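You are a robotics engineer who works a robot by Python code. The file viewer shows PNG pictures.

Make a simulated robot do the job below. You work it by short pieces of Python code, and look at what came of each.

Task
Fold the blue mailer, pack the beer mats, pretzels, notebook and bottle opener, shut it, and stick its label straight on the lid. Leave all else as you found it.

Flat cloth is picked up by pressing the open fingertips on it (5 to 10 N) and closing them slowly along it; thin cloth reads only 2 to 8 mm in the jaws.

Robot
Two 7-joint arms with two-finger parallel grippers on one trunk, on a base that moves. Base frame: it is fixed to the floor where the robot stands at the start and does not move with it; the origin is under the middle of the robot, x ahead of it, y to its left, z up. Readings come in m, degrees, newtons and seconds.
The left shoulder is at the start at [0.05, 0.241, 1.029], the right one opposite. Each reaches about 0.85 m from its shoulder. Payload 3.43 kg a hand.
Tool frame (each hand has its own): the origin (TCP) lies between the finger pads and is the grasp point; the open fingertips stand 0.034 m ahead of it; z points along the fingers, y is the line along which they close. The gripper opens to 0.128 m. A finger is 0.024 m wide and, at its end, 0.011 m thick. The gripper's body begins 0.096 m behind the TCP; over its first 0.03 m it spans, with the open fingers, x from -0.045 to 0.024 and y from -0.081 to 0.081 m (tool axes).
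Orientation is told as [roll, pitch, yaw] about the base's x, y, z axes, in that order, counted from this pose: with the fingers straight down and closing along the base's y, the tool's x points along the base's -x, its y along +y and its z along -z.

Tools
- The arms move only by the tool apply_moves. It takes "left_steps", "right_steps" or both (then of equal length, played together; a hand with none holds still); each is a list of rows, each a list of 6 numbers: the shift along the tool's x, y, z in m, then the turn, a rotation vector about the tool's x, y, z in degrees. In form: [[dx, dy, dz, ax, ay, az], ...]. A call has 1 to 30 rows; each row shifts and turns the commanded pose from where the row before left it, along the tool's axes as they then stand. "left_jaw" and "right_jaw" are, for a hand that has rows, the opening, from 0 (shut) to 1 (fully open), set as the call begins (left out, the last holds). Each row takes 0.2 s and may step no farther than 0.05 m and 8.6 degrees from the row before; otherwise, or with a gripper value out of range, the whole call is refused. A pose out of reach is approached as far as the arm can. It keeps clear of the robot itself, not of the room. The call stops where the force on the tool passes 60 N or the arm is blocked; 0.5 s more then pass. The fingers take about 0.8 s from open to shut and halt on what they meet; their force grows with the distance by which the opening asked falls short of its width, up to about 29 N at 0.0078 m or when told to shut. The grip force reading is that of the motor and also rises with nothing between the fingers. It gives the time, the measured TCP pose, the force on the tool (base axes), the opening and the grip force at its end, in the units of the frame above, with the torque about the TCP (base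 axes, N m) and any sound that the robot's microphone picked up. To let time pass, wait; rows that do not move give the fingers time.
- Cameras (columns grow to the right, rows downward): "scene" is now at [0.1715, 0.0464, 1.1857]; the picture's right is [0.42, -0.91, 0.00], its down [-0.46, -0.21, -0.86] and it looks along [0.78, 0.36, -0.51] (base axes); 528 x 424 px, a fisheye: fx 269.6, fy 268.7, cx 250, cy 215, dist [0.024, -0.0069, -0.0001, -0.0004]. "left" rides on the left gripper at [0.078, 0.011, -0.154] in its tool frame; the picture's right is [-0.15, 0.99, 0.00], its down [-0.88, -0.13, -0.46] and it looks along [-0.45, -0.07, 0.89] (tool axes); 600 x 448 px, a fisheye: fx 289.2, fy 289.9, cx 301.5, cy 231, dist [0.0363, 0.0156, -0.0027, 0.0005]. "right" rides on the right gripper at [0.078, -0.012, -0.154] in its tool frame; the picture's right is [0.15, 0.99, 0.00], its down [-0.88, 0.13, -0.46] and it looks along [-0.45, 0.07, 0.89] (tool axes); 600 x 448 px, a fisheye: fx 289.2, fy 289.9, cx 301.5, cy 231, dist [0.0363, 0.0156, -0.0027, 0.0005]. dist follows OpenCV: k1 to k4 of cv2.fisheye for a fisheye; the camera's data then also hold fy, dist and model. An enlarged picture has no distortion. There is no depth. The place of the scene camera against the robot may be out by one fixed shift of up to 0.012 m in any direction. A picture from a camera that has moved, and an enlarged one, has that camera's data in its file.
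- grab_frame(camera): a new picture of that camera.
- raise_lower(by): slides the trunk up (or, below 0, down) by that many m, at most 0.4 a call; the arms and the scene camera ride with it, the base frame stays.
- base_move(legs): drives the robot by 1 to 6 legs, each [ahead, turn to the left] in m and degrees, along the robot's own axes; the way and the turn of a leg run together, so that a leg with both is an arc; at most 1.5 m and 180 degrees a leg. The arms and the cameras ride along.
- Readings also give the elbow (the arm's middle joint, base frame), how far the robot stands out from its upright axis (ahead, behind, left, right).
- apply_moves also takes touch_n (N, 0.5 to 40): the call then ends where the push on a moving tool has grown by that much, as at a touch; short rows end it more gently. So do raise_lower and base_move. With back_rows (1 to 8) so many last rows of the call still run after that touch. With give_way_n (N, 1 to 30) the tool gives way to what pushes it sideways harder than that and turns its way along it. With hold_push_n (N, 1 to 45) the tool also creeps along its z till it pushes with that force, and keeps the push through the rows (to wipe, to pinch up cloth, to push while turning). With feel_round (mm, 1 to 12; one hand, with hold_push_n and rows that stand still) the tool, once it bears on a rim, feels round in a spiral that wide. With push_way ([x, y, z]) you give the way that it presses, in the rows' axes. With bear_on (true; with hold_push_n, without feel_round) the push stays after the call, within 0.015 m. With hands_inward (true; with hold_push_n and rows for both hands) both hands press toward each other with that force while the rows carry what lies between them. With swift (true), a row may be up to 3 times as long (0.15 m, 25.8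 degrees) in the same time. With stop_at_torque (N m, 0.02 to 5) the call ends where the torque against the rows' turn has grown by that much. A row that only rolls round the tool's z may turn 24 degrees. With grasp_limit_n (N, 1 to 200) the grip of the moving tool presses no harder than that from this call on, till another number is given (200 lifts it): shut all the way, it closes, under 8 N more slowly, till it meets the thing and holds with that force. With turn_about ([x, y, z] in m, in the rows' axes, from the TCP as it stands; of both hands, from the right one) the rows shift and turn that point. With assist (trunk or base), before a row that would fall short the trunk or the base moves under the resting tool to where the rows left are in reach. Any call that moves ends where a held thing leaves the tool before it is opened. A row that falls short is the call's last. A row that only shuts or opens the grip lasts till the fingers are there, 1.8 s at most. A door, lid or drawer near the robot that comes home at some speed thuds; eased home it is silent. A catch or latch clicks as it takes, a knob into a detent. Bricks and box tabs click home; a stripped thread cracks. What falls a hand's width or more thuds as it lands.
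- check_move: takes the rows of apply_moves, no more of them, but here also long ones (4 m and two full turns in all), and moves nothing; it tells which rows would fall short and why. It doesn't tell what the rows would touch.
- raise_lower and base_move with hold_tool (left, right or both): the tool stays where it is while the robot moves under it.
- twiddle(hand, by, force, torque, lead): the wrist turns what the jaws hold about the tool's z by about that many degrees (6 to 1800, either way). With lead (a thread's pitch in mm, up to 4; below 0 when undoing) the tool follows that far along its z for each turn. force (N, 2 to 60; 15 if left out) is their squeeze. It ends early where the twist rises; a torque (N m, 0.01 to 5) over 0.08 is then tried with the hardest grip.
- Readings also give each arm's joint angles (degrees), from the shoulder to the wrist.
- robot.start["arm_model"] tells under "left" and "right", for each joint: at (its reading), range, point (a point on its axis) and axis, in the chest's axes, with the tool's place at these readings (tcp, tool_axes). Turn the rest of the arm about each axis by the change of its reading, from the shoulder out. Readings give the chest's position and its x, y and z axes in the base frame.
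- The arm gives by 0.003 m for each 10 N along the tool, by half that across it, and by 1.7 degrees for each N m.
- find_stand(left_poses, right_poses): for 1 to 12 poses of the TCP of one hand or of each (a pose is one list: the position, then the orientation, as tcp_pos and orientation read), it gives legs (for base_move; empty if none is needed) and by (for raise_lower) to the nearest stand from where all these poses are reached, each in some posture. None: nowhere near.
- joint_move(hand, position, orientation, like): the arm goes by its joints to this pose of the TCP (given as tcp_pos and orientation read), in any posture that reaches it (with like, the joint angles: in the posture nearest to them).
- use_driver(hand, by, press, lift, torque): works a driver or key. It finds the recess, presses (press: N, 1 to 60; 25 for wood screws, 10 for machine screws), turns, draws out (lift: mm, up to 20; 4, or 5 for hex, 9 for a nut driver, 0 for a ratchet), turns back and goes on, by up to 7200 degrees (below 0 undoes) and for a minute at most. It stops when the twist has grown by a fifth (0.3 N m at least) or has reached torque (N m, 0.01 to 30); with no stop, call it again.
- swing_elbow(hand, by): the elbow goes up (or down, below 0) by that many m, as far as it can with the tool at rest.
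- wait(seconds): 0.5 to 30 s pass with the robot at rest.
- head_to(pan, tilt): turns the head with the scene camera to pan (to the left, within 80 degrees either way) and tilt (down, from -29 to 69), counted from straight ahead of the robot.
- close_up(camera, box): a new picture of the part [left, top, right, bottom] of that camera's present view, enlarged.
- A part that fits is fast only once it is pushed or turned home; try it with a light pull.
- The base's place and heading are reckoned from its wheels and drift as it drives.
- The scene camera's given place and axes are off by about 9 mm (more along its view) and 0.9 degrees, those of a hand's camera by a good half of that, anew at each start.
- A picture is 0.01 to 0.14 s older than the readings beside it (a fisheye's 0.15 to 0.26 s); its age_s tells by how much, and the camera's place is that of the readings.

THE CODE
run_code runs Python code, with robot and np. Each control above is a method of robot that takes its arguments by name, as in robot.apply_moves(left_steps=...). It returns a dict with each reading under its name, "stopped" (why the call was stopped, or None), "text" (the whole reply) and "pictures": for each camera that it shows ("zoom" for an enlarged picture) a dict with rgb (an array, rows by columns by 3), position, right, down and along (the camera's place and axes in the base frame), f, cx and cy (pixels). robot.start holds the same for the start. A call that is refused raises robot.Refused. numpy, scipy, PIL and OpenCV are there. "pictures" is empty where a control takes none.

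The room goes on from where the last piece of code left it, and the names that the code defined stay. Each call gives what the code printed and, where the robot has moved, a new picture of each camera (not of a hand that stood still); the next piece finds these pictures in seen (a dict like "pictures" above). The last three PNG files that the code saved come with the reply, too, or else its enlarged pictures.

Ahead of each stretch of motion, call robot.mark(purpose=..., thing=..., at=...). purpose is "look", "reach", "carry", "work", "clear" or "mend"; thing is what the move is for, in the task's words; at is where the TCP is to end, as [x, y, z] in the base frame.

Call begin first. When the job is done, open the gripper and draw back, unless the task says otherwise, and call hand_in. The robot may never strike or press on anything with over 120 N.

Request:
begin()

```text
The code runs in /workdir/runs/start0.
time_s: 0.0
left_tcp_pos: [0.3978, 0.3254, 1.0171]
left_orientation: [0.0, 0.0, 0.0]
left_wrist_force: [-0.4, 0.4, 0.0]
left_moment: [0.03, 0.0, -0.03]
left_gripper_width: 0.1278
left_finger_force: 0.1
left_joint angles: [-19.9, 130.0, 38.3, 100.2, 128.9, -93.9, 32.0]
left_elbow: [0.1361, 0.4724, 1.2227]
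right_tcp_pos: [0.3725, -0.0106, 0.9473]
right_orientation: [0.0, 0.0, -0.1]
right_wrist_force: [-0.1, 0.2, 0.1]
right_moment: [0.02, 0.01, -0.03]
right_gripper_width: 0.1282
right_finger_force: 0.1
right_joint angles: [94.7, 11.5, -66.5, 99.3, -80.9, 113.2, -89.4]
right_elbow: [0.3555, -0.2868, 1.0593]
trunk travel left (down, up): [-0.2, 0.201]
robot x, y, heading: [0.0029, -0.0024, -0.0]
stands out: [0.444, 0.28, 0.545, 0.344]
chest position: [-0.0006, 0.0003, 1.0281]
chest axes: [[1.0, 0.0, 0.0], [0.0, 1.0, 0.0], [0.0, 0.0, 1.0]]
head pan, tilt: [24.6, 30.5]
at 0 s; pictures: scene, right, left
```

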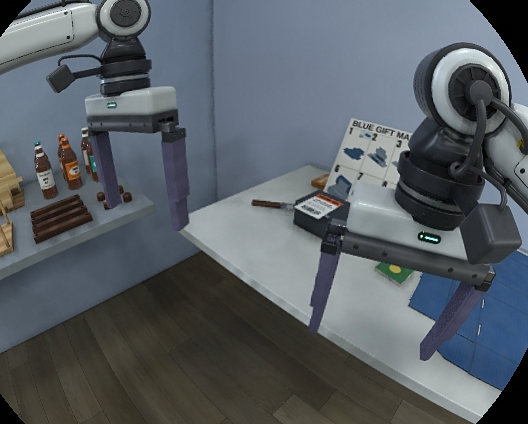

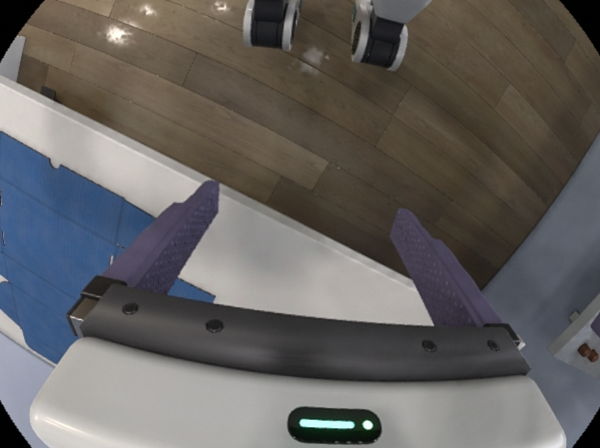

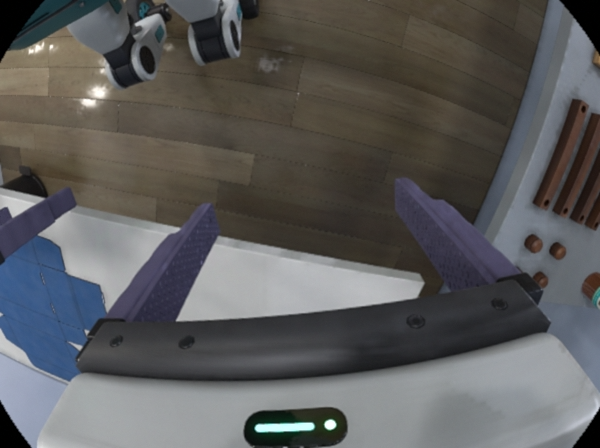

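```python
from PIL import Image
import pprint
print(robot.start.keys())
for k,v in robot.start['pictures'].items():
    print(k,{a:b for a,b in v.items() if a!='rgb'})
pprint.pprint(robot.start['arm_model'])
r=robot.close_up(camera='scene',box=[310,100,430,220])
print(r.keys()); print({a:b for a,b in r['pictures']['zoom'].items() if a!='rgb'}, r['pictures']['zoom']['rgb'].shape)
r=robot.close_up(camera='scene',box=[230,150,390,270])
```

```text
dict_keys(['stopped', 'text', 'time_s', 'left_tcp_pos', 'left_orientation', 'left_wrist_force', 'left_moment', 'left_gripper_width', 'left_finger_force', 'left_joint angles', 'left_elbow', 'right_tcp_pos', 'right_orientation', 'right_wrist_force', 'right_moment', 'right_gripper_width', 'right_finger_force', 'right_joint angles', 'right_elbow', 'trunk travel left (down, up)', 'robot x, y, heading', 'stands out', 'chest position', 'chest axes', 'head pan, tilt', 'pictures', 'arm_model'])
scene {'position': array([0.1715, 0.0464, 1.1857]), 'right': array([ 0.4157, -0.9095,  0.    ]), 'down': array([-0.462 , -0.2112, -0.8614]), 'along': array([ 0.7834,  0.3581, -0.508 ]), 'f': 269.6, 'cx': 250.0, 'cy': 215.0, 'fy': 268.7, 'dist': array([ 0.024 , -0.0069, -0.0001, -0.0004]), 'model': 'fisheye', 'age_s': 0.159}
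right {'position': array([ 0.2945, -0.024 ,  1.1015]), 'right': array([-1.448e-01,  9.895e-01,  4.000e-04]), 'down': array([0.8811, 0.1287, 0.455 ]), 'along': array([ 0.4502,  0.0662, -0.8904]), 'f': 289.2, 'cx': 301.5, 'cy': 231.0, 'fy': 289.9, 'dist': array([ 0.0363,  0.0156, -0.0027,  0.0005]), 'model': 'fisheye', 'age_s': 0.244}
left {'position': array([0.318 , 0.3369, 1.1688]), 'right': array([ 0.146 ,  0.9893, -0.0012]), 'down': array([ 0.8798, -0.1293,  0.4573]), 'along': array([ 0.4523, -0.0677, -0.8893]), 'f': 289.2, 'cx': 301.5, 'cy': 231.0, 'fy': 289.9, 'dist': array([ 0.0363,  0.0156, -0.0027,  0.0005]), 'model': 'fisheye', 'age_s': 0.199}
{'left': {'at': [-19.87, 130.02, 38.26, 100.24, 128.92, -93.93, 31.99],
          'axis': [[0.0, -1.0, 0.0],
                   [0.9404, 0.0, -0.34],
                   [-0.2186, -0.7658, -0.6047],
                   [0.3779, 0.5049, -0.776],
                   [-0.8465, 0.528, -0.0686],
                   [-0.5292, -0.8485, -0.0003],
                   [-0.0003, -0.0002, 1.0]],
          'point': [[0.05, 0.1768, 0.0],
                    [0.05, 0.2412, 0.0],
                    [0.0703, 0.3124, 0.0562],
                    [0.1358, 0.4706, 0.1911],
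                    [0.2245, 0.4336, 0.2102],
                    [0.3972, 0.3258, 0.2242],
                    [0.3972, 0.3259, 0.1692]],
          'range': [[-66.0, 170.0],
                    [-23.0, 147.0],
                    [-147.0, 147.0],
                    [2.0, 144.0],
                    [-164.0, 164.0],
                    [-115.0, 115.0],
                    [-172.0, 172.0]],
          'slides': [False, False, False, False, False, False, False],
          'tcp': [0.3973, 0.3259, -0.0118],
          'tool_axes': [[-1.0, -0.0007, -0.0003],
                        [-0.0007, 1.0, 0.0002],
                        [0.0003, 0.0002, -1.0]]},
 'right': {'at': [94.69, 11.55, -66.49, 99.34, -80.86, 113.21, -89.38],
           'axis': [[0.0, -1.0, 0.0],
                    [0.0817, 0.0, -0.9967],
                    [0.9765, -0.2002, 0.08],
                    [-0.1545, -0.3909, 0.9074],
                    [-0.0101, 0.919, 0.3941],
                    [-0.9999, -0.011, 0.0],
                    [0.0, 0.0001, -1.0]],
           'point': [[0.05, -0.1767, 0.0],
                     [0.05, -0.2411, 0.0],
                     [0.1408, -0.2598, 0.0074],
                     [0.3557, -0.2852, 0.0331],
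                     [0.3745, -0.1981, 0.0738],
                     [0.3725, -0.0106, 0.1542],
                     [0.3725, -0.0106, 0.0992]],
           'range': [[-66.0, 170.0],
                     [-23.0, 147.0],
                     [-147.0, 147.0],
                     [2.0, 144.0],
                     [-164.0, 164.0],
                     [-115.0, 115.0],
                     [-172.0, 172.0]],
           'slides': [False, False, False, False, False, False, False],
           'tcp': [0.3725, -0.0106, -0.0818],
           'tool_axes': [[-1.0, -0.0001, 0.0],
                         [-0.0001, 1.0, 0.0001],
                         [0.0, 0.0001, -1.0]]}}
dict_keys(['stopped', 'text', '3.20 times; it has an f, cx and cy of its own', 'pictures'])
{'position': array([0.1715, 0.0464, 1.1857]), 'right': array([ 0.4157, -0.9095,  0.    ]), 'down': array([-0.462 , -0.2112, -0.8614]), 'along': array([ 0.7834,  0.3581, -0.508 ]), 'f': 862.0, 'cx': -195.3, 'cy': 486.3, 'age_s': 0.159} (528, 528, 3)
at 0 s; pictures: 002_zoom.png, 003_zoom.png
```

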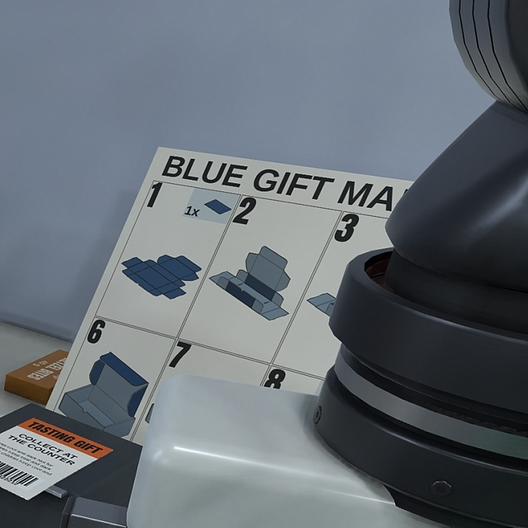

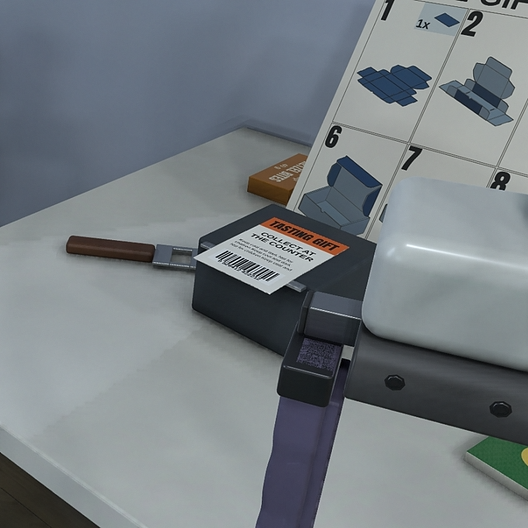

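```python
import cv2, pickle
from scipy.spatial.transform import Rotation as Rot
def ray(p,u,v):
    if p.get('model')=='fisheye':
        x=(u-p['cx'])/p['f']; y=(v-p['cy'])/p['fy']
        td=np.hypot(x,y); th=td; k=p['dist']
        for _ in range(20):
            g=th*(1+k[0]*th**2+k[1]*th**4+k[2]*th**6+k[3]*th**8)-td
            dg=1+3*k[0]*th**2+5*k[1]*th**4+7*k[2]*th**6+9*k[3]*th**8
            th-=g/dg
        s=np.sin(th)/td if td>1e-9 else 1
        d=np.array([x*s,y*s,np.cos(th)])
    else:
        d=np.array([(u-p['cx'])/p['f'],(v-p['cy'])/p.get('fy',p['f']),1.0])
    w=d[0]*np.array(p['right'])+d[1]*np.array(p['down'])+d[2]*np.array(p['along'])
    return w/np.linalg.norm(w)
def onz(p,u,v,z):
    d=ray(p,u,v); o=np.array(p['position']); return o+d*(z-o[2])/d[2]
def proj(p,P):
    P=np.asarray(P,float); q=P-np.array(p['position'])
    x=q@np.array(p['right']); y=q@np.array(p['down']); z=q@np.array(p['along'])
    if p.get('model')=='fisheye':
        r=np.hypot(x,y); th=np.arctan2(r,z); k=p['dist']
        td=th*(1+k[0]*th**2+k[1]*th**4+k[2]*th**6+k[3]*th**8)
        s=td/np.maximum(r,1e-12)
        return np.stack([p['cx']+p['f']*x*s,p['cy']+p['fy']*y*s],-1)
    return np.stack([p['cx']+p['f']*x/z,p['cy']+p.get('fy',p['f'])*y/z],-1)
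def tri(obs):
    A=np.zeros((3,3));b=np.zeros(3)
    for p,u,v in obs:
        d=ray(p,u,v);M=np.eye(3)-np.outer(d,d);A+=M;b+=M@np.array(p['position'])
    X=np.linalg.solve(A,b)
    return X,[np.round(proj(p,X)-[u,v],1) for p,u,v in obs]
np.set_printoptions(precision=4,suppress=True,linewidth=160)
S0=robot.start['pictures']
robot.mark(purpose='look',thing='blue mailer',at=[0.3725,-0.0106,0.9473])
r=robot.head_to(pan=-28,tilt=38)
print(r['text'])
S1=r['pictures']
```

```text
time_s: 1.6
left_tcp_pos: [0.3978, 0.3254, 1.0171]
left_orientation: [0.0, 0.0, 0.0]
left_wrist_force: [0.0, 0.1, -0.6]
left_moment: [-0.03, 0.03, 0.01]
left_gripper_width: 0.1278
left_finger_force: 0.0
left_joint angles: [-19.9, 130.0, 38.3, 100.2, 128.9, -93.9, 32.0]
left_elbow: [0.1361, 0.4724, 1.2227]
right_tcp_pos: [0.3725, -0.0105, 0.9473]
right_orientation: [0.0, 0.0, -0.1]
right_wrist_force: [0.7, 0.0, 0.6]
right_moment: [-0.07, 0.04, -0.03]
right_gripper_width: 0.1282
right_finger_force: 0.1
right_joint angles: [94.7, 11.5, -66.5, 99.3, -80.9, 113.2, -89.4]
right_elbow: [0.3555, -0.2868, 1.0593]
trunk travel left (down, up): [-0.2, 0.201]
robot x, y, heading: [0.0029, -0.0024, -0.0]
stands out: [0.444, 0.28, 0.545, 0.344]
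chest position: [-0.0006, 0.0003, 1.0281]
chest axes: [[1.0, 0.0, 0.0], [0.0, 1.0, 0.0], [0.0, 0.0, 1.0]]
head pan, tilt: [-28.0, 38.0]
at 2 s; pictures: scene
```

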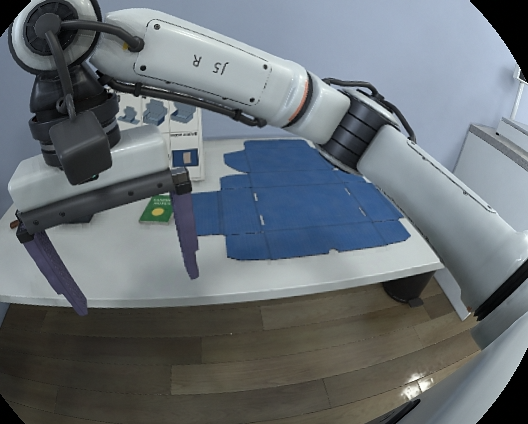

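```python
def zoom(cam,box):
    return robot.close_up(camera=cam,box=box)['pictures']['zoom']
Z1=zoom('scene',[180,120,420,280])
Z2=zoom('scene',[100,80,230,210])
Z3=zoom('right',[0,100,240,340])
print(tri([(S1['scene'],333,252),(S0['right'],56,166)]))
print(tri([(S0['scene'],182,215),(S0['left'],422,275)]))
print({a:b for a,b in S1['scene'].items() if a!='rgb'})
```

```text
Traceback (most recent call last):
  File "code3", line 7, in <module>
    print(tri([(S1['scene'],333,252),(S0['right'],56,166)]))
                ~~^^^^^^^^^
KeyError: 'scene'
at 2 s; pictures: 006_zoom.png, 007_zoom.png, 008_zoom.png
```

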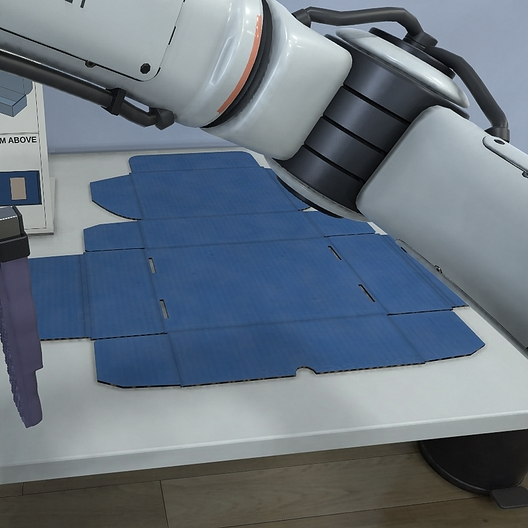

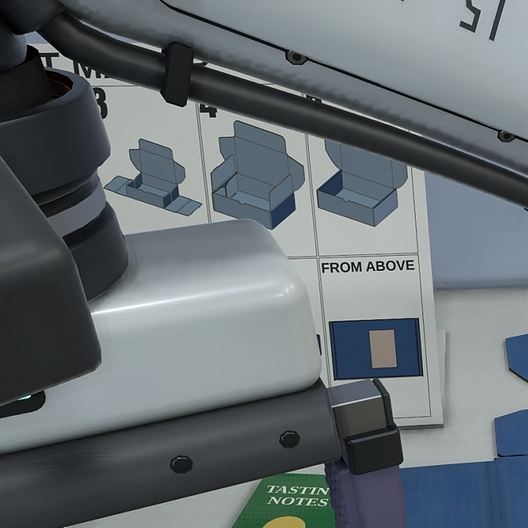

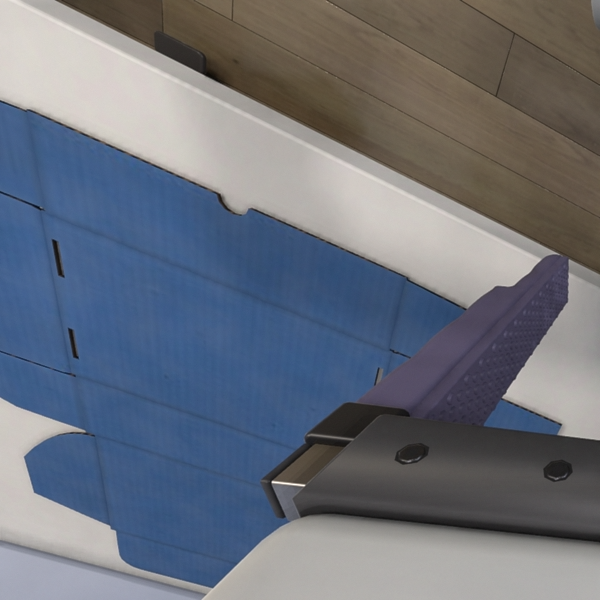

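```python
S1=dict(seen)
print(S1.keys())
print({a:b for a,b in S1['scene'].items() if a!='rgb'})
for a,b in [((305,368),(235,213)),((182,386),(407,277)),((425,362),(28,111)),((168,333),(391,351)),((387,315),(43,209)),((368,293),(58,258)),((336,253),(73,343))]:
    print(tri([(Z1,*a),(Z3,*b)]))
print(tri([(S0['scene'],182,215),(S0['left'],422,275)]))
```

```text
dict_keys(['scene', 'right', 'left'])
{'position': array([ 0.1634, -0.0497,  1.1714]), 'right': array([-0.4696, -0.8829,  0.    ]), 'down': array([-0.5442,  0.2894, -0.7875]), 'along': array([ 0.6953, -0.3698, -0.6163]), 'f': 269.6, 'cx': 250.0, 'cy': 215.0, 'fy': 268.7, 'dist': array([ 0.024 , -0.0069, -0.0001, -0.0004]), 'model': 'fisheye', 'age_s': 0.167}
(array([ 0.4159, -0.3785,  0.7742]), [array([-2.6,  7.6]), array([-13. ,   4.8])])
(array([ 0.4434, -0.24  ,  0.7914]), [array([-4. ,  7.9]), array([-11.3,   4.7])])
(array([ 0.3602, -0.4951,  0.7777]), [array([-2.1,  7.5]), array([-17.,   4.])])
(array([ 0.5261, -0.2738,  0.7806]), [array([-2.9,  7.3]), array([-10. ,   5.8])])
(array([ 0.4328, -0.5202,  0.7796]), [array([-1.6,  6.8]), array([-14.9,   5.3])])
(array([ 0.4782, -0.5404,  0.7738]), [array([-1.5,  6.9]), array([-14.6,   6. ])])
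(array([ 0.5695, -0.5782,  0.7699]), [array([-1.1,  6.3]), array([-12.7,   6.9])])
(array([0.6284, 0.4773, 0.8181]), [array([-8. ,  5.4]), array([-6.9, 14.4])])
at 2 s; pictures: none, as the robot has not moved
```

```python
def ortho(p,z,org,ex,xr,yr,res=0.001,grid=0.05,name=None):
    # picture: up = +ex (ahead), left = +ey
    ex=np.array([ex[0],ex[1],0.]);ey=np.array([-ex[1],ex[0],0.])
    xs=np.arange(xr[1],xr[0],-res); ys=np.arange(yr[1],yr[0],-res)
    X,Y=np.meshgrid(xs,ys,indexing='ij')
    P=np.array([org[0],org[1],z])+X[...,None]*ex+Y[...,None]*ey
    uv=proj(p,P).astype(np.float32)
    im=cv2.remap(np.ascontiguousarray(p['rgb']),uv[...,0],uv[...,1],cv2.INTER_CUBIC)
    if grid:
        ov=im.copy()
        for g in np.arange(np.ceil(xr[0]/grid)*grid,xr[1],grid):
            i=int(round((xr[1]-g)/res)); cv2.line(ov,(0,i),(im.shape[1],i),(255,255,0),1); cv2.putText(im,'%.2f'%g,(0,i-2),0,0.38,(255,0,0),1);cv2.putText(ov,'%.2f'%g,(0,i-2),0,0.38,(255,0,0),1)
        for g in np.arange(np.ceil(yr[0]/grid)*grid,yr[1],grid):
            j=int(round((yr[1]-g)/res)); cv2.line(ov,(j,0),(j,im.shape[0]),(255,255,0),1); cv2.putText(im,'%.2f'%g,(j+2,10),0,0.38,(255,0,0),1);cv2.putText(ov,'%.2f'%g,(j+2,10),0,0.38,(255,0,0),1)
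        im=cv2.addWeighted(ov,0.3,im,0.7,0)
    if name: Image.fromarray(im).save(name)
    return im
a=ortho(S0['scene'],0.77,[0,0],[1,0],[0.1,1.3],[-1.0,0.7],0.002,0.1,'a.png')
a=ortho(S1['scene'],0.77,[0,0],[1,0],[0.1,1.3],[-1.0,0.7],0.002,0.1,'b.png')
a=ortho(S0['right'],0.77,[0,0],[1,0],[0.1,1.3],[-1.0,0.7],0.002,0.1,'c.png')
```

```text
at 2 s; pictures: a.png, b.png, c.png
```

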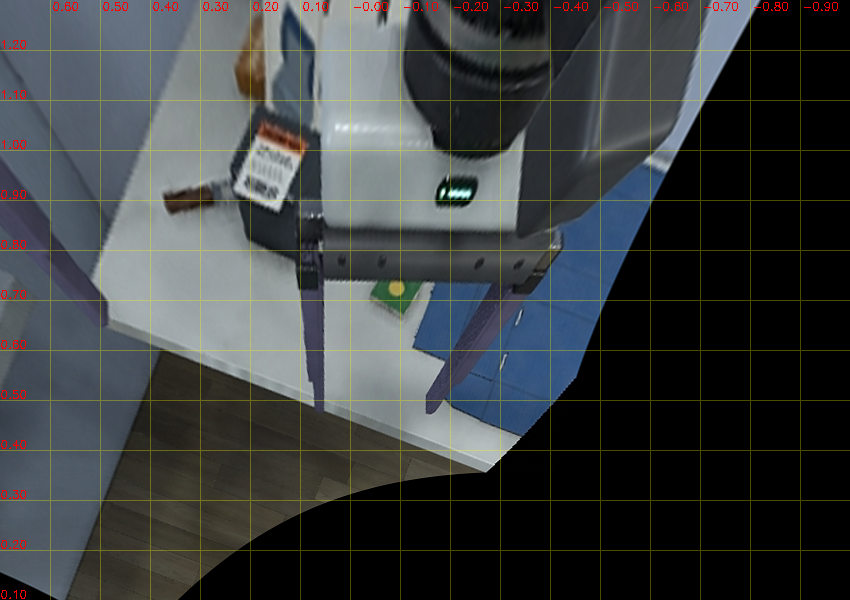

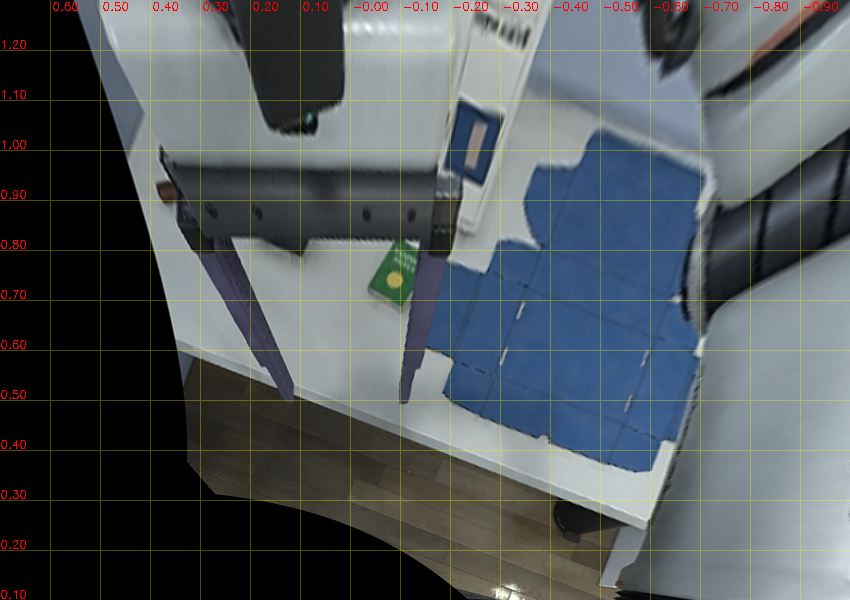

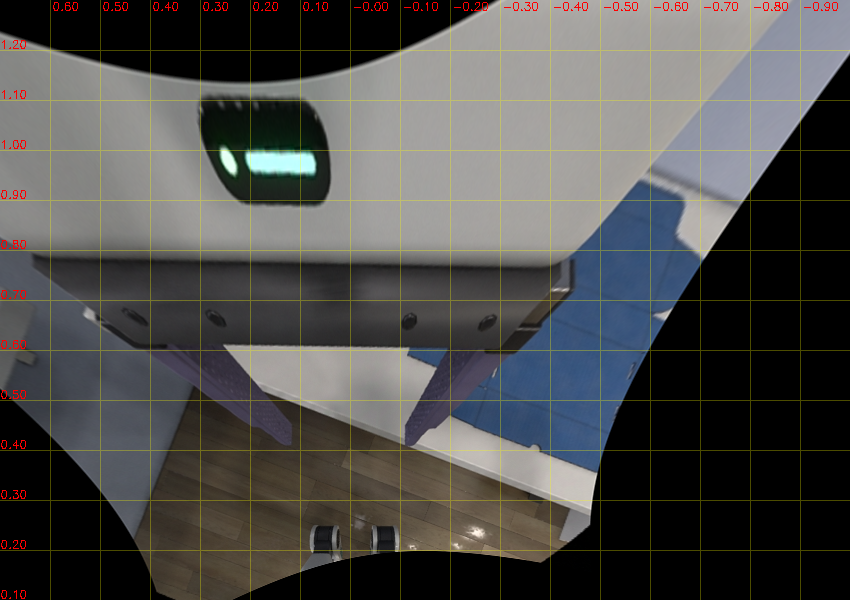

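```python
Z4=zoom('left',[0,0,300,224])
Z5=zoom('right',[200,0,460,140])
Z6=zoom('scene',[348,30,528,350])
```

```text
at 2 s; pictures: 009_zoom.png, 010_zoom.png, 011_zoom.png
```

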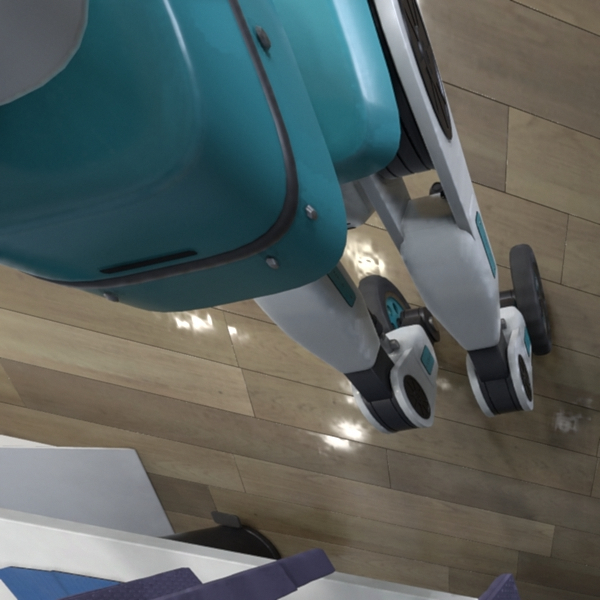

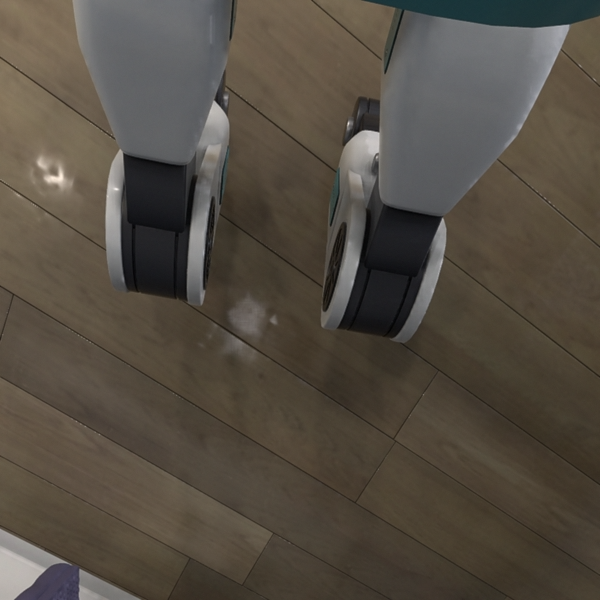

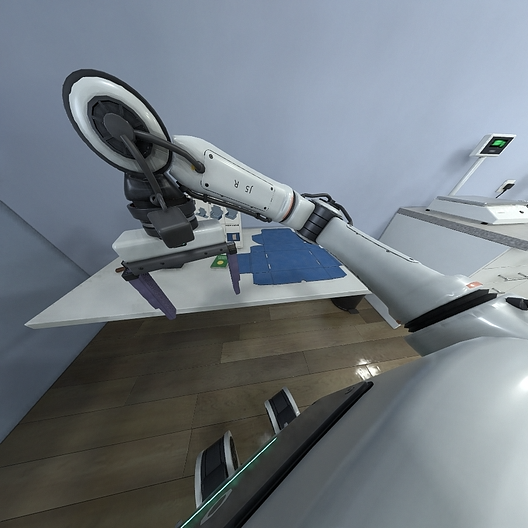

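```python
th=np.radians(-20); EX=np.array([np.cos(th),np.sin(th)])
a=ortho(Z1,0.77,[0,0],EX,[0.42,1.2],[-0.6,0.15],0.001,0.05,'a.png')
a=ortho(Z3,0.77,[0,0],EX,[0.42,1.2],[-0.6,0.15],0.001,0.05,'b.png')
Z7=zoom('left',[0,200,160,400])
a=ortho(Z7,0.77,[0,0],EX,[0.42,1.2],[-0.6,0.15],0.001,0.05,'c.png')
```

```text
at 2 s; pictures: a.png, b.png, c.png
```

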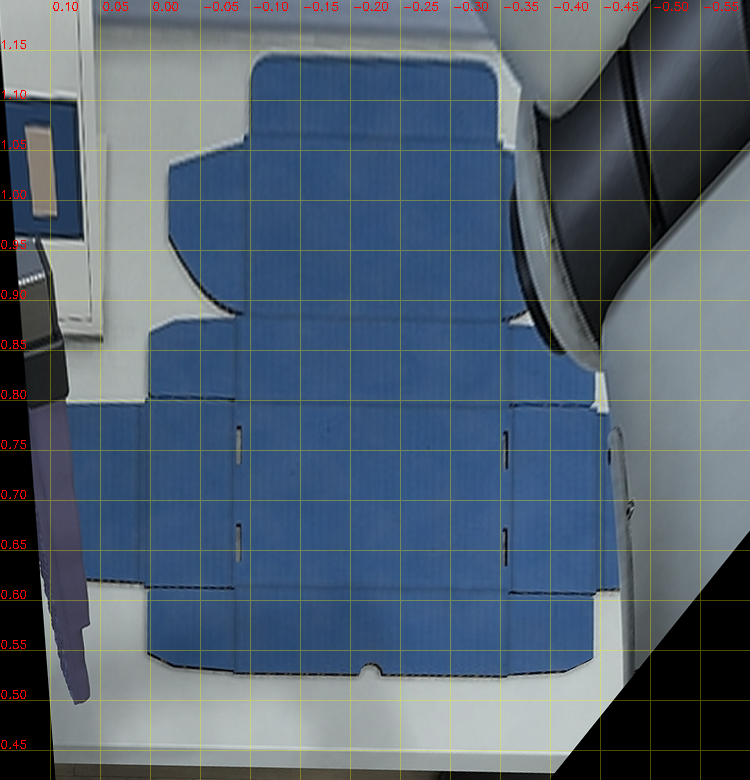

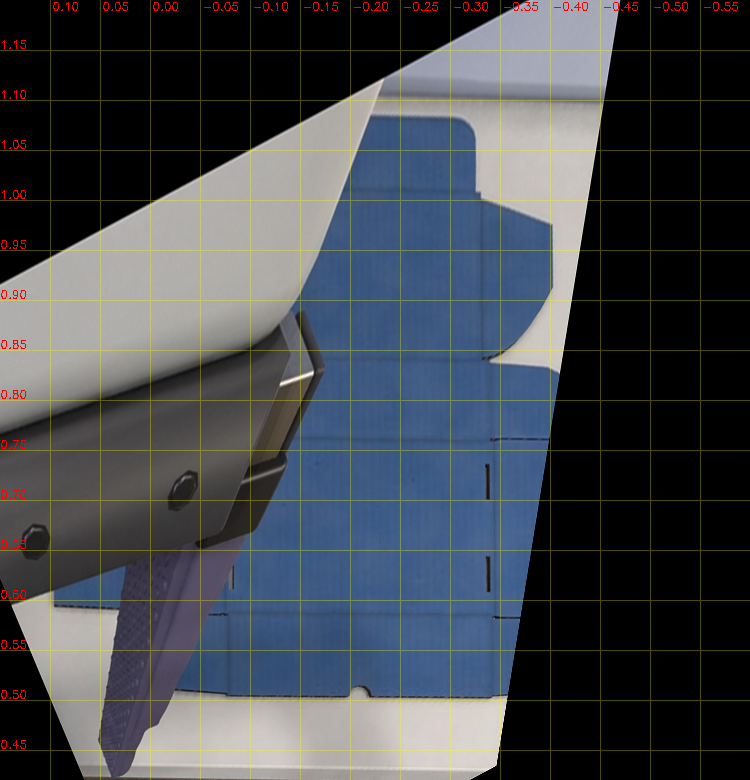

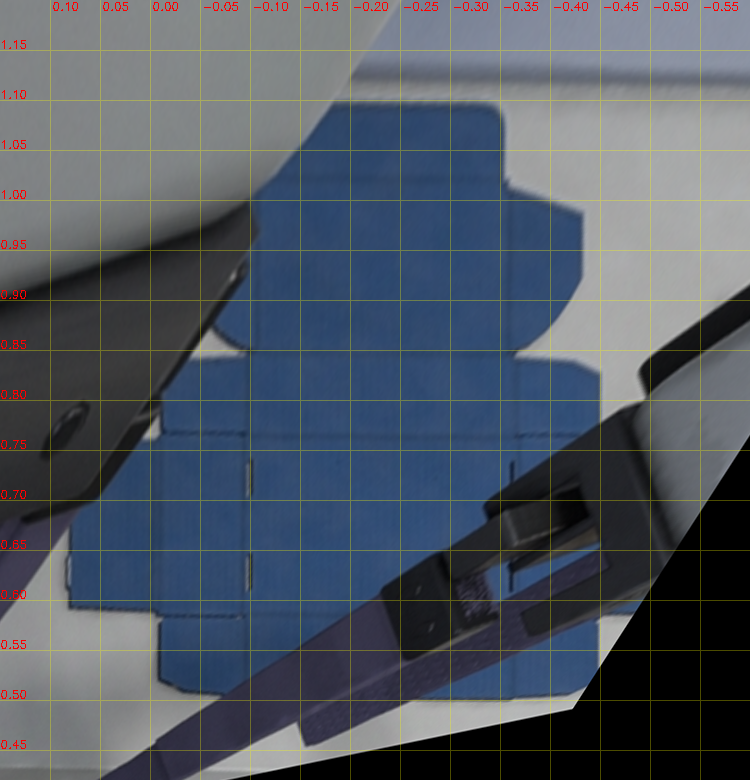

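```python
R0=np.diag([-1.,1,-1])
def Rrpy(o): return Rot.from_euler('xyz',o,degrees=True).as_matrix()@R0
def rpyR(R): return Rot.from_matrix(R@R0.T).as_euler('xyz',degrees=True)
ST={'r':r}
def upd(r):
    if 'left_tcp_pos' in r: ST['r']=r
    return r
upd(r)
def meas(h):
    r=ST['r']; return np.array(r[h+'_tcp_pos'],float),Rrpy(r[h+'_orientation'])
def rows_from(p,R,poses):
    rows=[]
    for q,Q in poses:
        rows.append([float(x) for x in list(R.T@(q-p))+list(Rot.from_matrix(R.T@Q).as_rotvec(degrees=True))]); p,R=q,Q
    return rows
def interp(a,b,t):
    return a[0]+(b[0]-a[0])*t, a[1]@Rot.from_rotvec(Rot.from_matrix(a[1].T@b[1]).as_rotvec()*t).as_matrix()
def pdist(a,b): return np.linalg.norm(a[0]-b[0]), np.degrees(Rot.from_matrix(a[1].T@b[1]).magnitude())
a=meas('right'); b=(np.array([0.40,-0.33,1.017]),Rrpy([0,0,0]))
poses=[interp(a,b,t) for t in np.linspace(0,1,9)[1:]]
rows=rows_from(*a,poses)
print(robot.check_move(right_steps=rows)['text'])
robot.mark(purpose='reach',thing='blue mailer',at=[0.40,-0.33,1.017])
r=upd(robot.apply_moves(right_steps=rows)); print(r['text'])
S2=r['pictures']
```

```text
every row is in reach
time_s: 3.8
left_tcp_pos: [0.3978, 0.3254, 1.0171]
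left_orientation: [0.0, 0.0, 0.0]
left_wrist_force: [0.4, -0.1, 0.9]
left_moment: [0.04, 0.02, 0.02]
left_gripper_width: 0.1278
left_finger_force: 0.1
left_joint angles: [-19.9, 130.0, 38.2, 100.3, 128.9, -93.9, 32.0]
left_elbow: [0.1361, 0.4724, 1.2227]
right_tcp_pos: [0.4001, -0.3299, 1.0181]
right_orientation: [0.1, 0.0, -0.1]
right_wrist_force: [-1.0, 0.4, -0.2]
right_moment: [-0.01, 0.02, 0.01]
right_gripper_width: 0.1282
right_finger_force: 0.0
right_joint angles: [128.9, 60.6, -98.1, 99.5, -66.0, 112.0, -137.7]
right_elbow: [0.1814, -0.5014, 1.1328]
right joints allow a turn about the tool's z of: [320.0, -30.0]
trunk travel left (down, up): [-0.2, 0.201]
robot x, y, heading: [0.0029, -0.0024, -0.0]
stands out: [0.448, 0.28, 0.545, 0.566]
chest position: [-0.0006, 0.0004, 1.0282]
chest axes: [[1.0, 0.0, -0.0001], [0.0, 1.0, -0.0001], [0.0001, 0.0001, 1.0]]
head pan, tilt: [-28.0, 38.0]
at 4 s; pictures: scene, right
```

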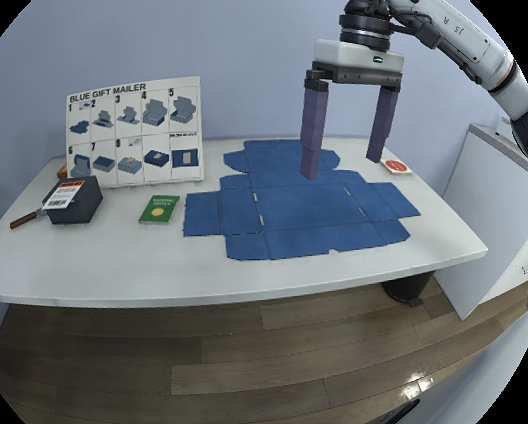

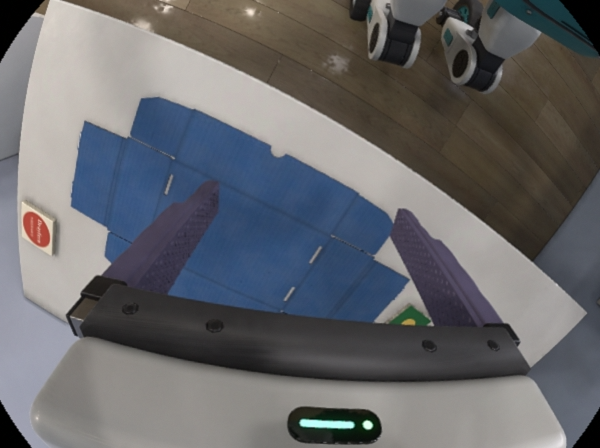

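```python
C1=zoom('scene',[60,70,150,160])
C2=zoom('scene',[125,70,215,160])
C3=zoom('scene',[60,115,150,205])
```

```text
at 4 s; pictures: 016_zoom.png, 017_zoom.png, 018_zoom.png
```

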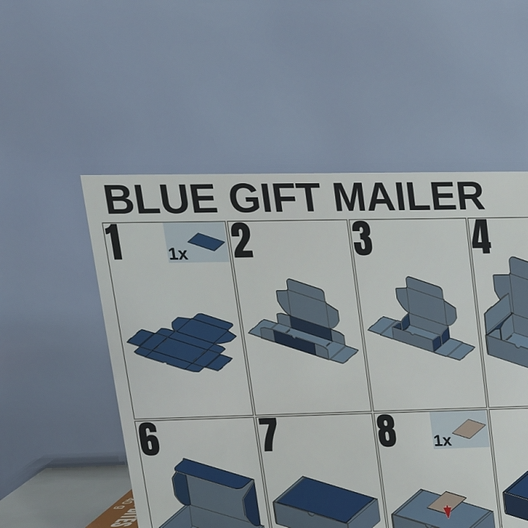

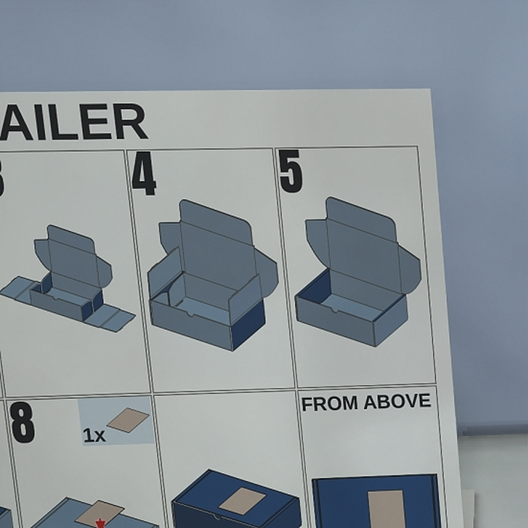

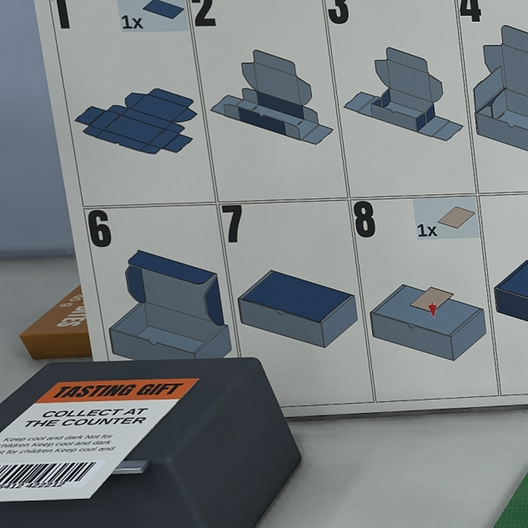

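```python
C4=zoom('scene',[125,115,215,205])
C5=zoom('scene',[170,160,280,270])
C6=zoom('scene',[330,150,440,260])
```

```text
at 4 s; pictures: 019_zoom.png, 020_zoom.png, 021_zoom.png
```

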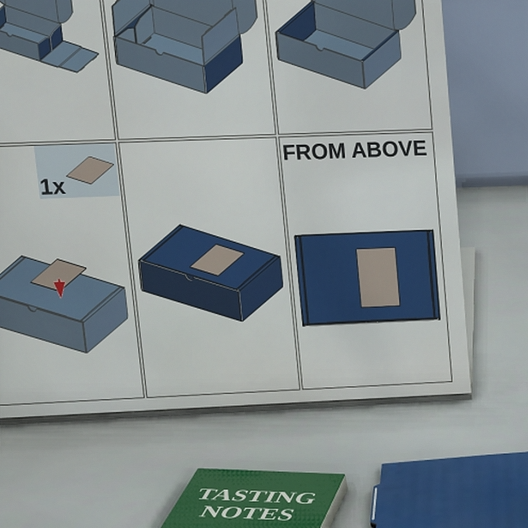

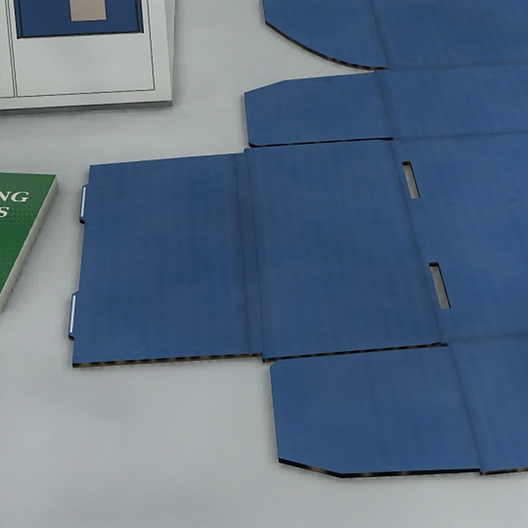

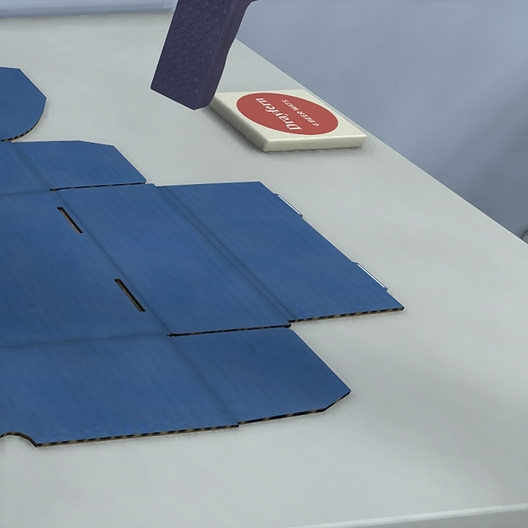

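```python
D1=zoom('right',[60,80,220,240])
D2=zoom('right',[260,160,430,330])
D3=zoom('scene',[290,110,400,190])
```

```text
at 4 s; pictures: 022_zoom.png, 023_zoom.png, 024_zoom.png
```

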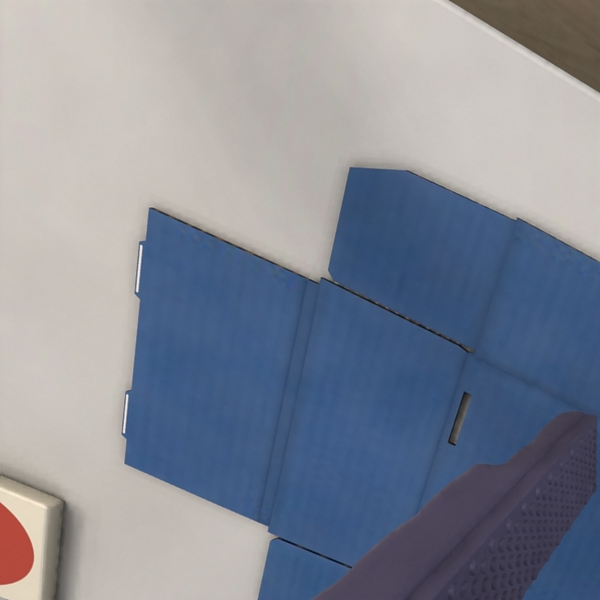

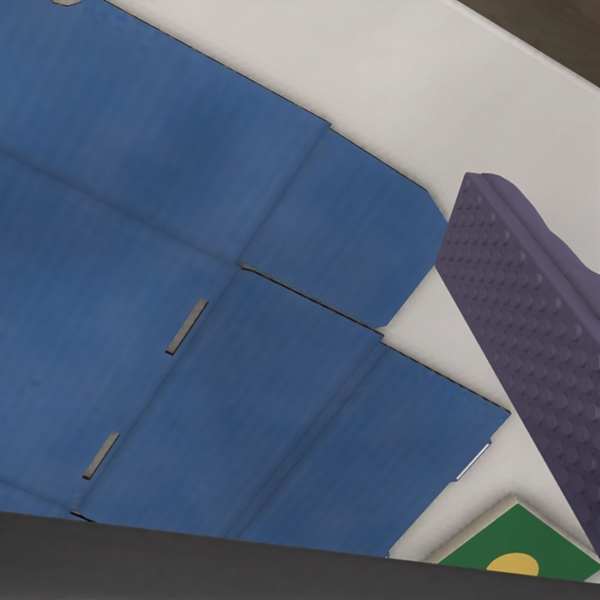

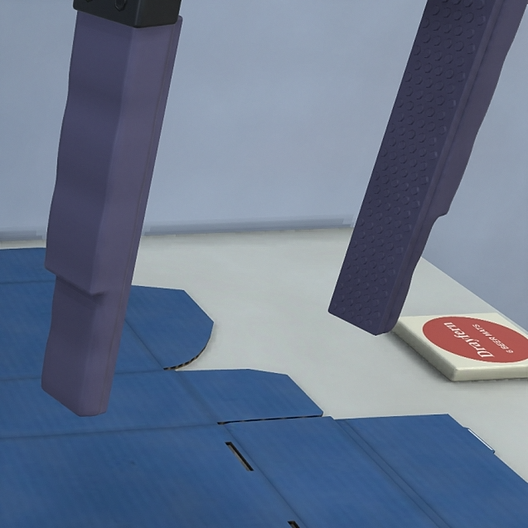

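```python
D4=zoom('right',[340,0,600,130])
Image.fromarray(np.hstack([Z4['rgb'],D4['rgb']])).save('a.png')
print(D4['rgb'].shape, D4['f'],D4['cx'],D4['cy'])
a=ortho(S2['scene'],0.775,[0,0],EX,[0.38,1.2],[-0.9,0.8],0.0015,0.1,'b.png')
a=ortho(S2['right'],0.775,[0,0],EX,[0.38,1.2],[-0.9,0.8],0.0015,0.1,'c.png')
```

```text
(600, 600, 3) 299.2 -41.8 641.4
Traceback (most recent call last):
  File "code12", line 5, in <module>
    a=ortho(S2['scene'],0.775,[0,0],EX,[0.38,1.2],[-0.9,0.8],0.0015,0.1,'b.png')
            ~~^^^^^^^^^
KeyError: 'scene'
at 4 s; pictures: a.png
```

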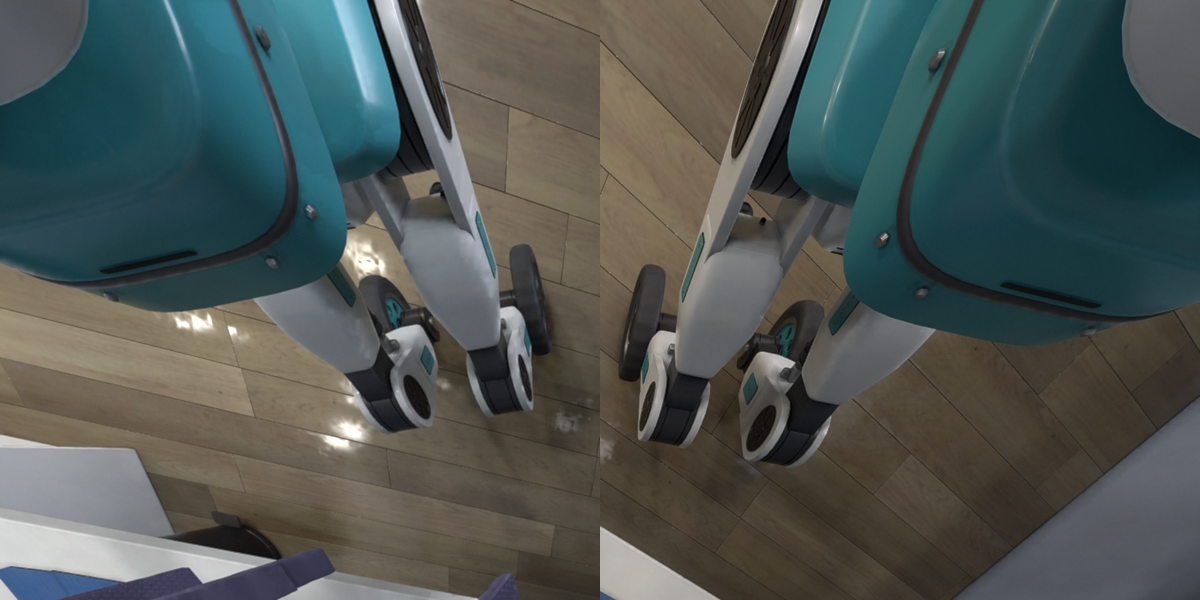

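```python
S2=dict(seen)
print(tri([(Z4,108,297),(D4,922-600,293)]))
print(tri([(Z4,272,262),(D4,1090-600,331)]))
print(tri([(Z4,103,270),(D4,1003-600,285)]))
print(tri([(S0['right'],270,47),(S2['right'],388,66)]))
a=ortho(S2['scene'],0.775,[0,0],EX,[0.38,1.2],[-0.9,0.8],0.0015,0.1,'b.png')
a=ortho(S2['right'],0.775,[0,0],EX,[0.38,1.2],[-0.9,0.8],0.0015,0.1,'c.png')
```

```text
(array([ 0.136 , -0.07  ,  0.8296]), [array([6.4, 6. ]), array([ 5. , -6.7])])
(array([0.1367, 0.0855, 0.83  ]), [array([3.3, 4.7]), array([ 4.7, -4.2])])
(array([ 0.1352, -0.031 ,  0.8529]), [array([7.8, 7.4]), array([ 7.1, -7.9])])
(array([ 0.1965, -0.1167,  0.3449]), [array([-0.3,  2.8]), array([ 0.5, -2.4])])
at 4 s; pictures: b.png, c.png
```

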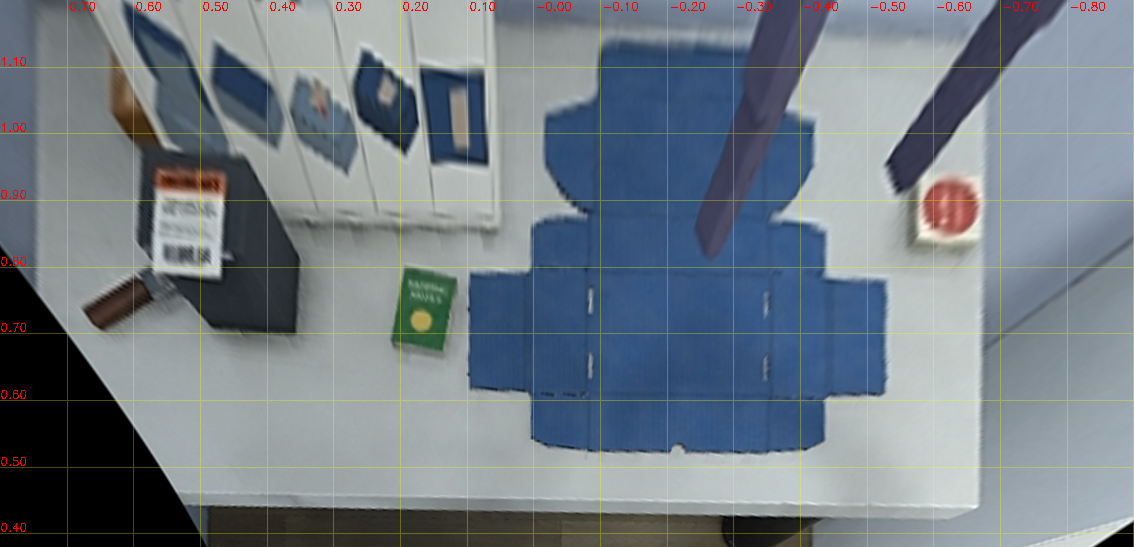

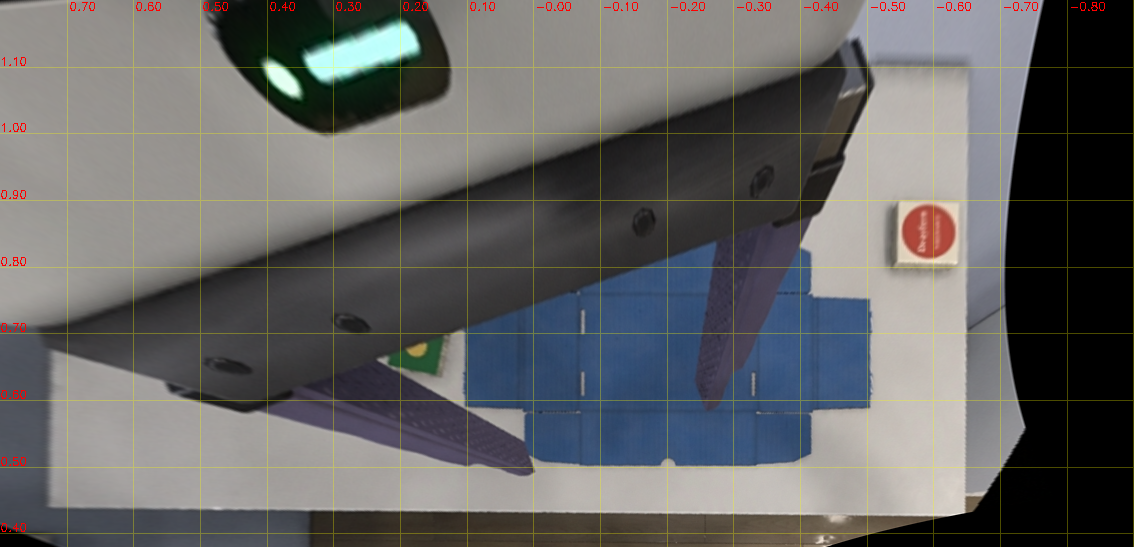

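```python
EY=np.array([-EX[1],EX[0]])
def tt(P): return np.array([P[:2]@EX,P[:2]@EY,P[2]])
print('counter foot',tt(onz(S2['scene'],463,320,0.0)),'counter top',tt(onz(S2['scene'],470,125,0.9)), 'bin',tt(onz(S2['scene'],410,305,0.0)))
tgt=0.21*EX-0.205*EY; d=tgt-np.array([0.0029,-0.0024]); ang=np.degrees(np.arctan2(d[1],d[0])); print(tgt,ang,np.hypot(*d))
```

```text
counter foot [ 0.5252 -1.2599  0.    ] counter top [ 1.1055 -1.2702  0.9   ] bin [ 0.7302 -0.9602  0.    ]
[ 0.1272 -0.2645] -64.62043024013809 0.29005494737199605
at 4 s; pictures: none, as the robot has not moved
```

```python
robot.mark(purpose='reach',thing='blue mailer',at=[0.39,-0.71,1.14])
r=upd(robot.base_move(legs=[[0,-64.6],[0.29,0],[0,44.6]])); print(r['text'])
r=upd(robot.raise_lower(by=0.13)); 
r=upd(robot.head_to(pan=0,tilt=50)); print(r['text'])
```

```text
time_s: 10.9
left_tcp_pos: [0.6072, -0.1102, 1.0157]
left_orientation: [0.0, 0.0, -21.0]
left_wrist_force: [-0.8, 0.5, -0.4]
left_moment: [-0.03, 0.0, 0.0]
left_gripper_width: 0.1278
left_finger_force: 0.0
left_joint angles: [-19.8, 129.9, 38.2, 100.4, 128.9, -93.9, 32.0]
left_elbow: [0.4129, 0.1174, 1.216]
right_tcp_pos: [0.3748, -0.7229, 1.0174]
right_orientation: [0.0, 0.0, -21.0]
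right_wrist_force: [0.2, 0.4, 0.3]
right_moment: [0.0, 0.01, 0.01]
right_gripper_width: 0.1282
right_finger_force: 0.0
right_joint angles: [128.7, 60.5, -97.9, 99.5, -66.1, 112.0, -137.6]
right_elbow: [0.1119, -0.8065, 1.134]
trunk travel left (down, up): [-0.2, 0.201]
robot x, y, heading: [0.1194, -0.2691, -20.9]
stands out: [0.448, 0.28, 0.545, 0.566]
chest position: [0.1209, -0.2714, 1.0292]
chest axes: [[0.9337, -0.358, 0.0], [0.358, 0.9337, 0.0001], [-0.0001, -0.0001, 1.0]]
head pan, tilt: [-28.0, 38.1]
time_s: 14.4
left_tcp_pos: [0.6085, -0.1098, 1.1465]
left_orientation: [0.0, -0.1, -20.9]
left_wrist_force: [0.6, 0.5, -0.7]
left_moment: [0.01, -0.01, 0.01]
left_gripper_width: 0.1278
left_finger_force: 0.1
left_joint angles: [-19.9, 129.9, 38.3, 100.3, 128.9, -94.0, 32.1]
left_elbow: [0.4148, 0.1182, 1.3477]
right_tcp_pos: [0.377, -0.7216, 1.148]
right_orientation: [0.0, 0.0, -21.0]
right_wrist_force: [-0.8, -0.3, 0.1]
right_moment: [-0.05, 0.02, -0.03]
right_gripper_width: 0.1282
right_finger_force: 0.1
right_joint angles: [128.6, 60.5, -97.7, 99.5, -66.1, 112.1, -137.5]
right_elbow: [0.1156, -0.8069, 1.2621]
trunk travel left (down, up): [-0.33, 0.071]
robot x, y, heading: [0.1194, -0.2691, -20.9]
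stands out: [0.448, 0.28, 0.545, 0.566]
chest position: [0.1202, -0.2731, 1.1585]
chest axes: [[0.9339, -0.3577, 0.0], [0.3577, 0.9339, 0.0], [0.0, 0.0, 1.0]]
head pan, tilt: [0.0, 50.0]
at 14 s; pictures: scene, right, left
```

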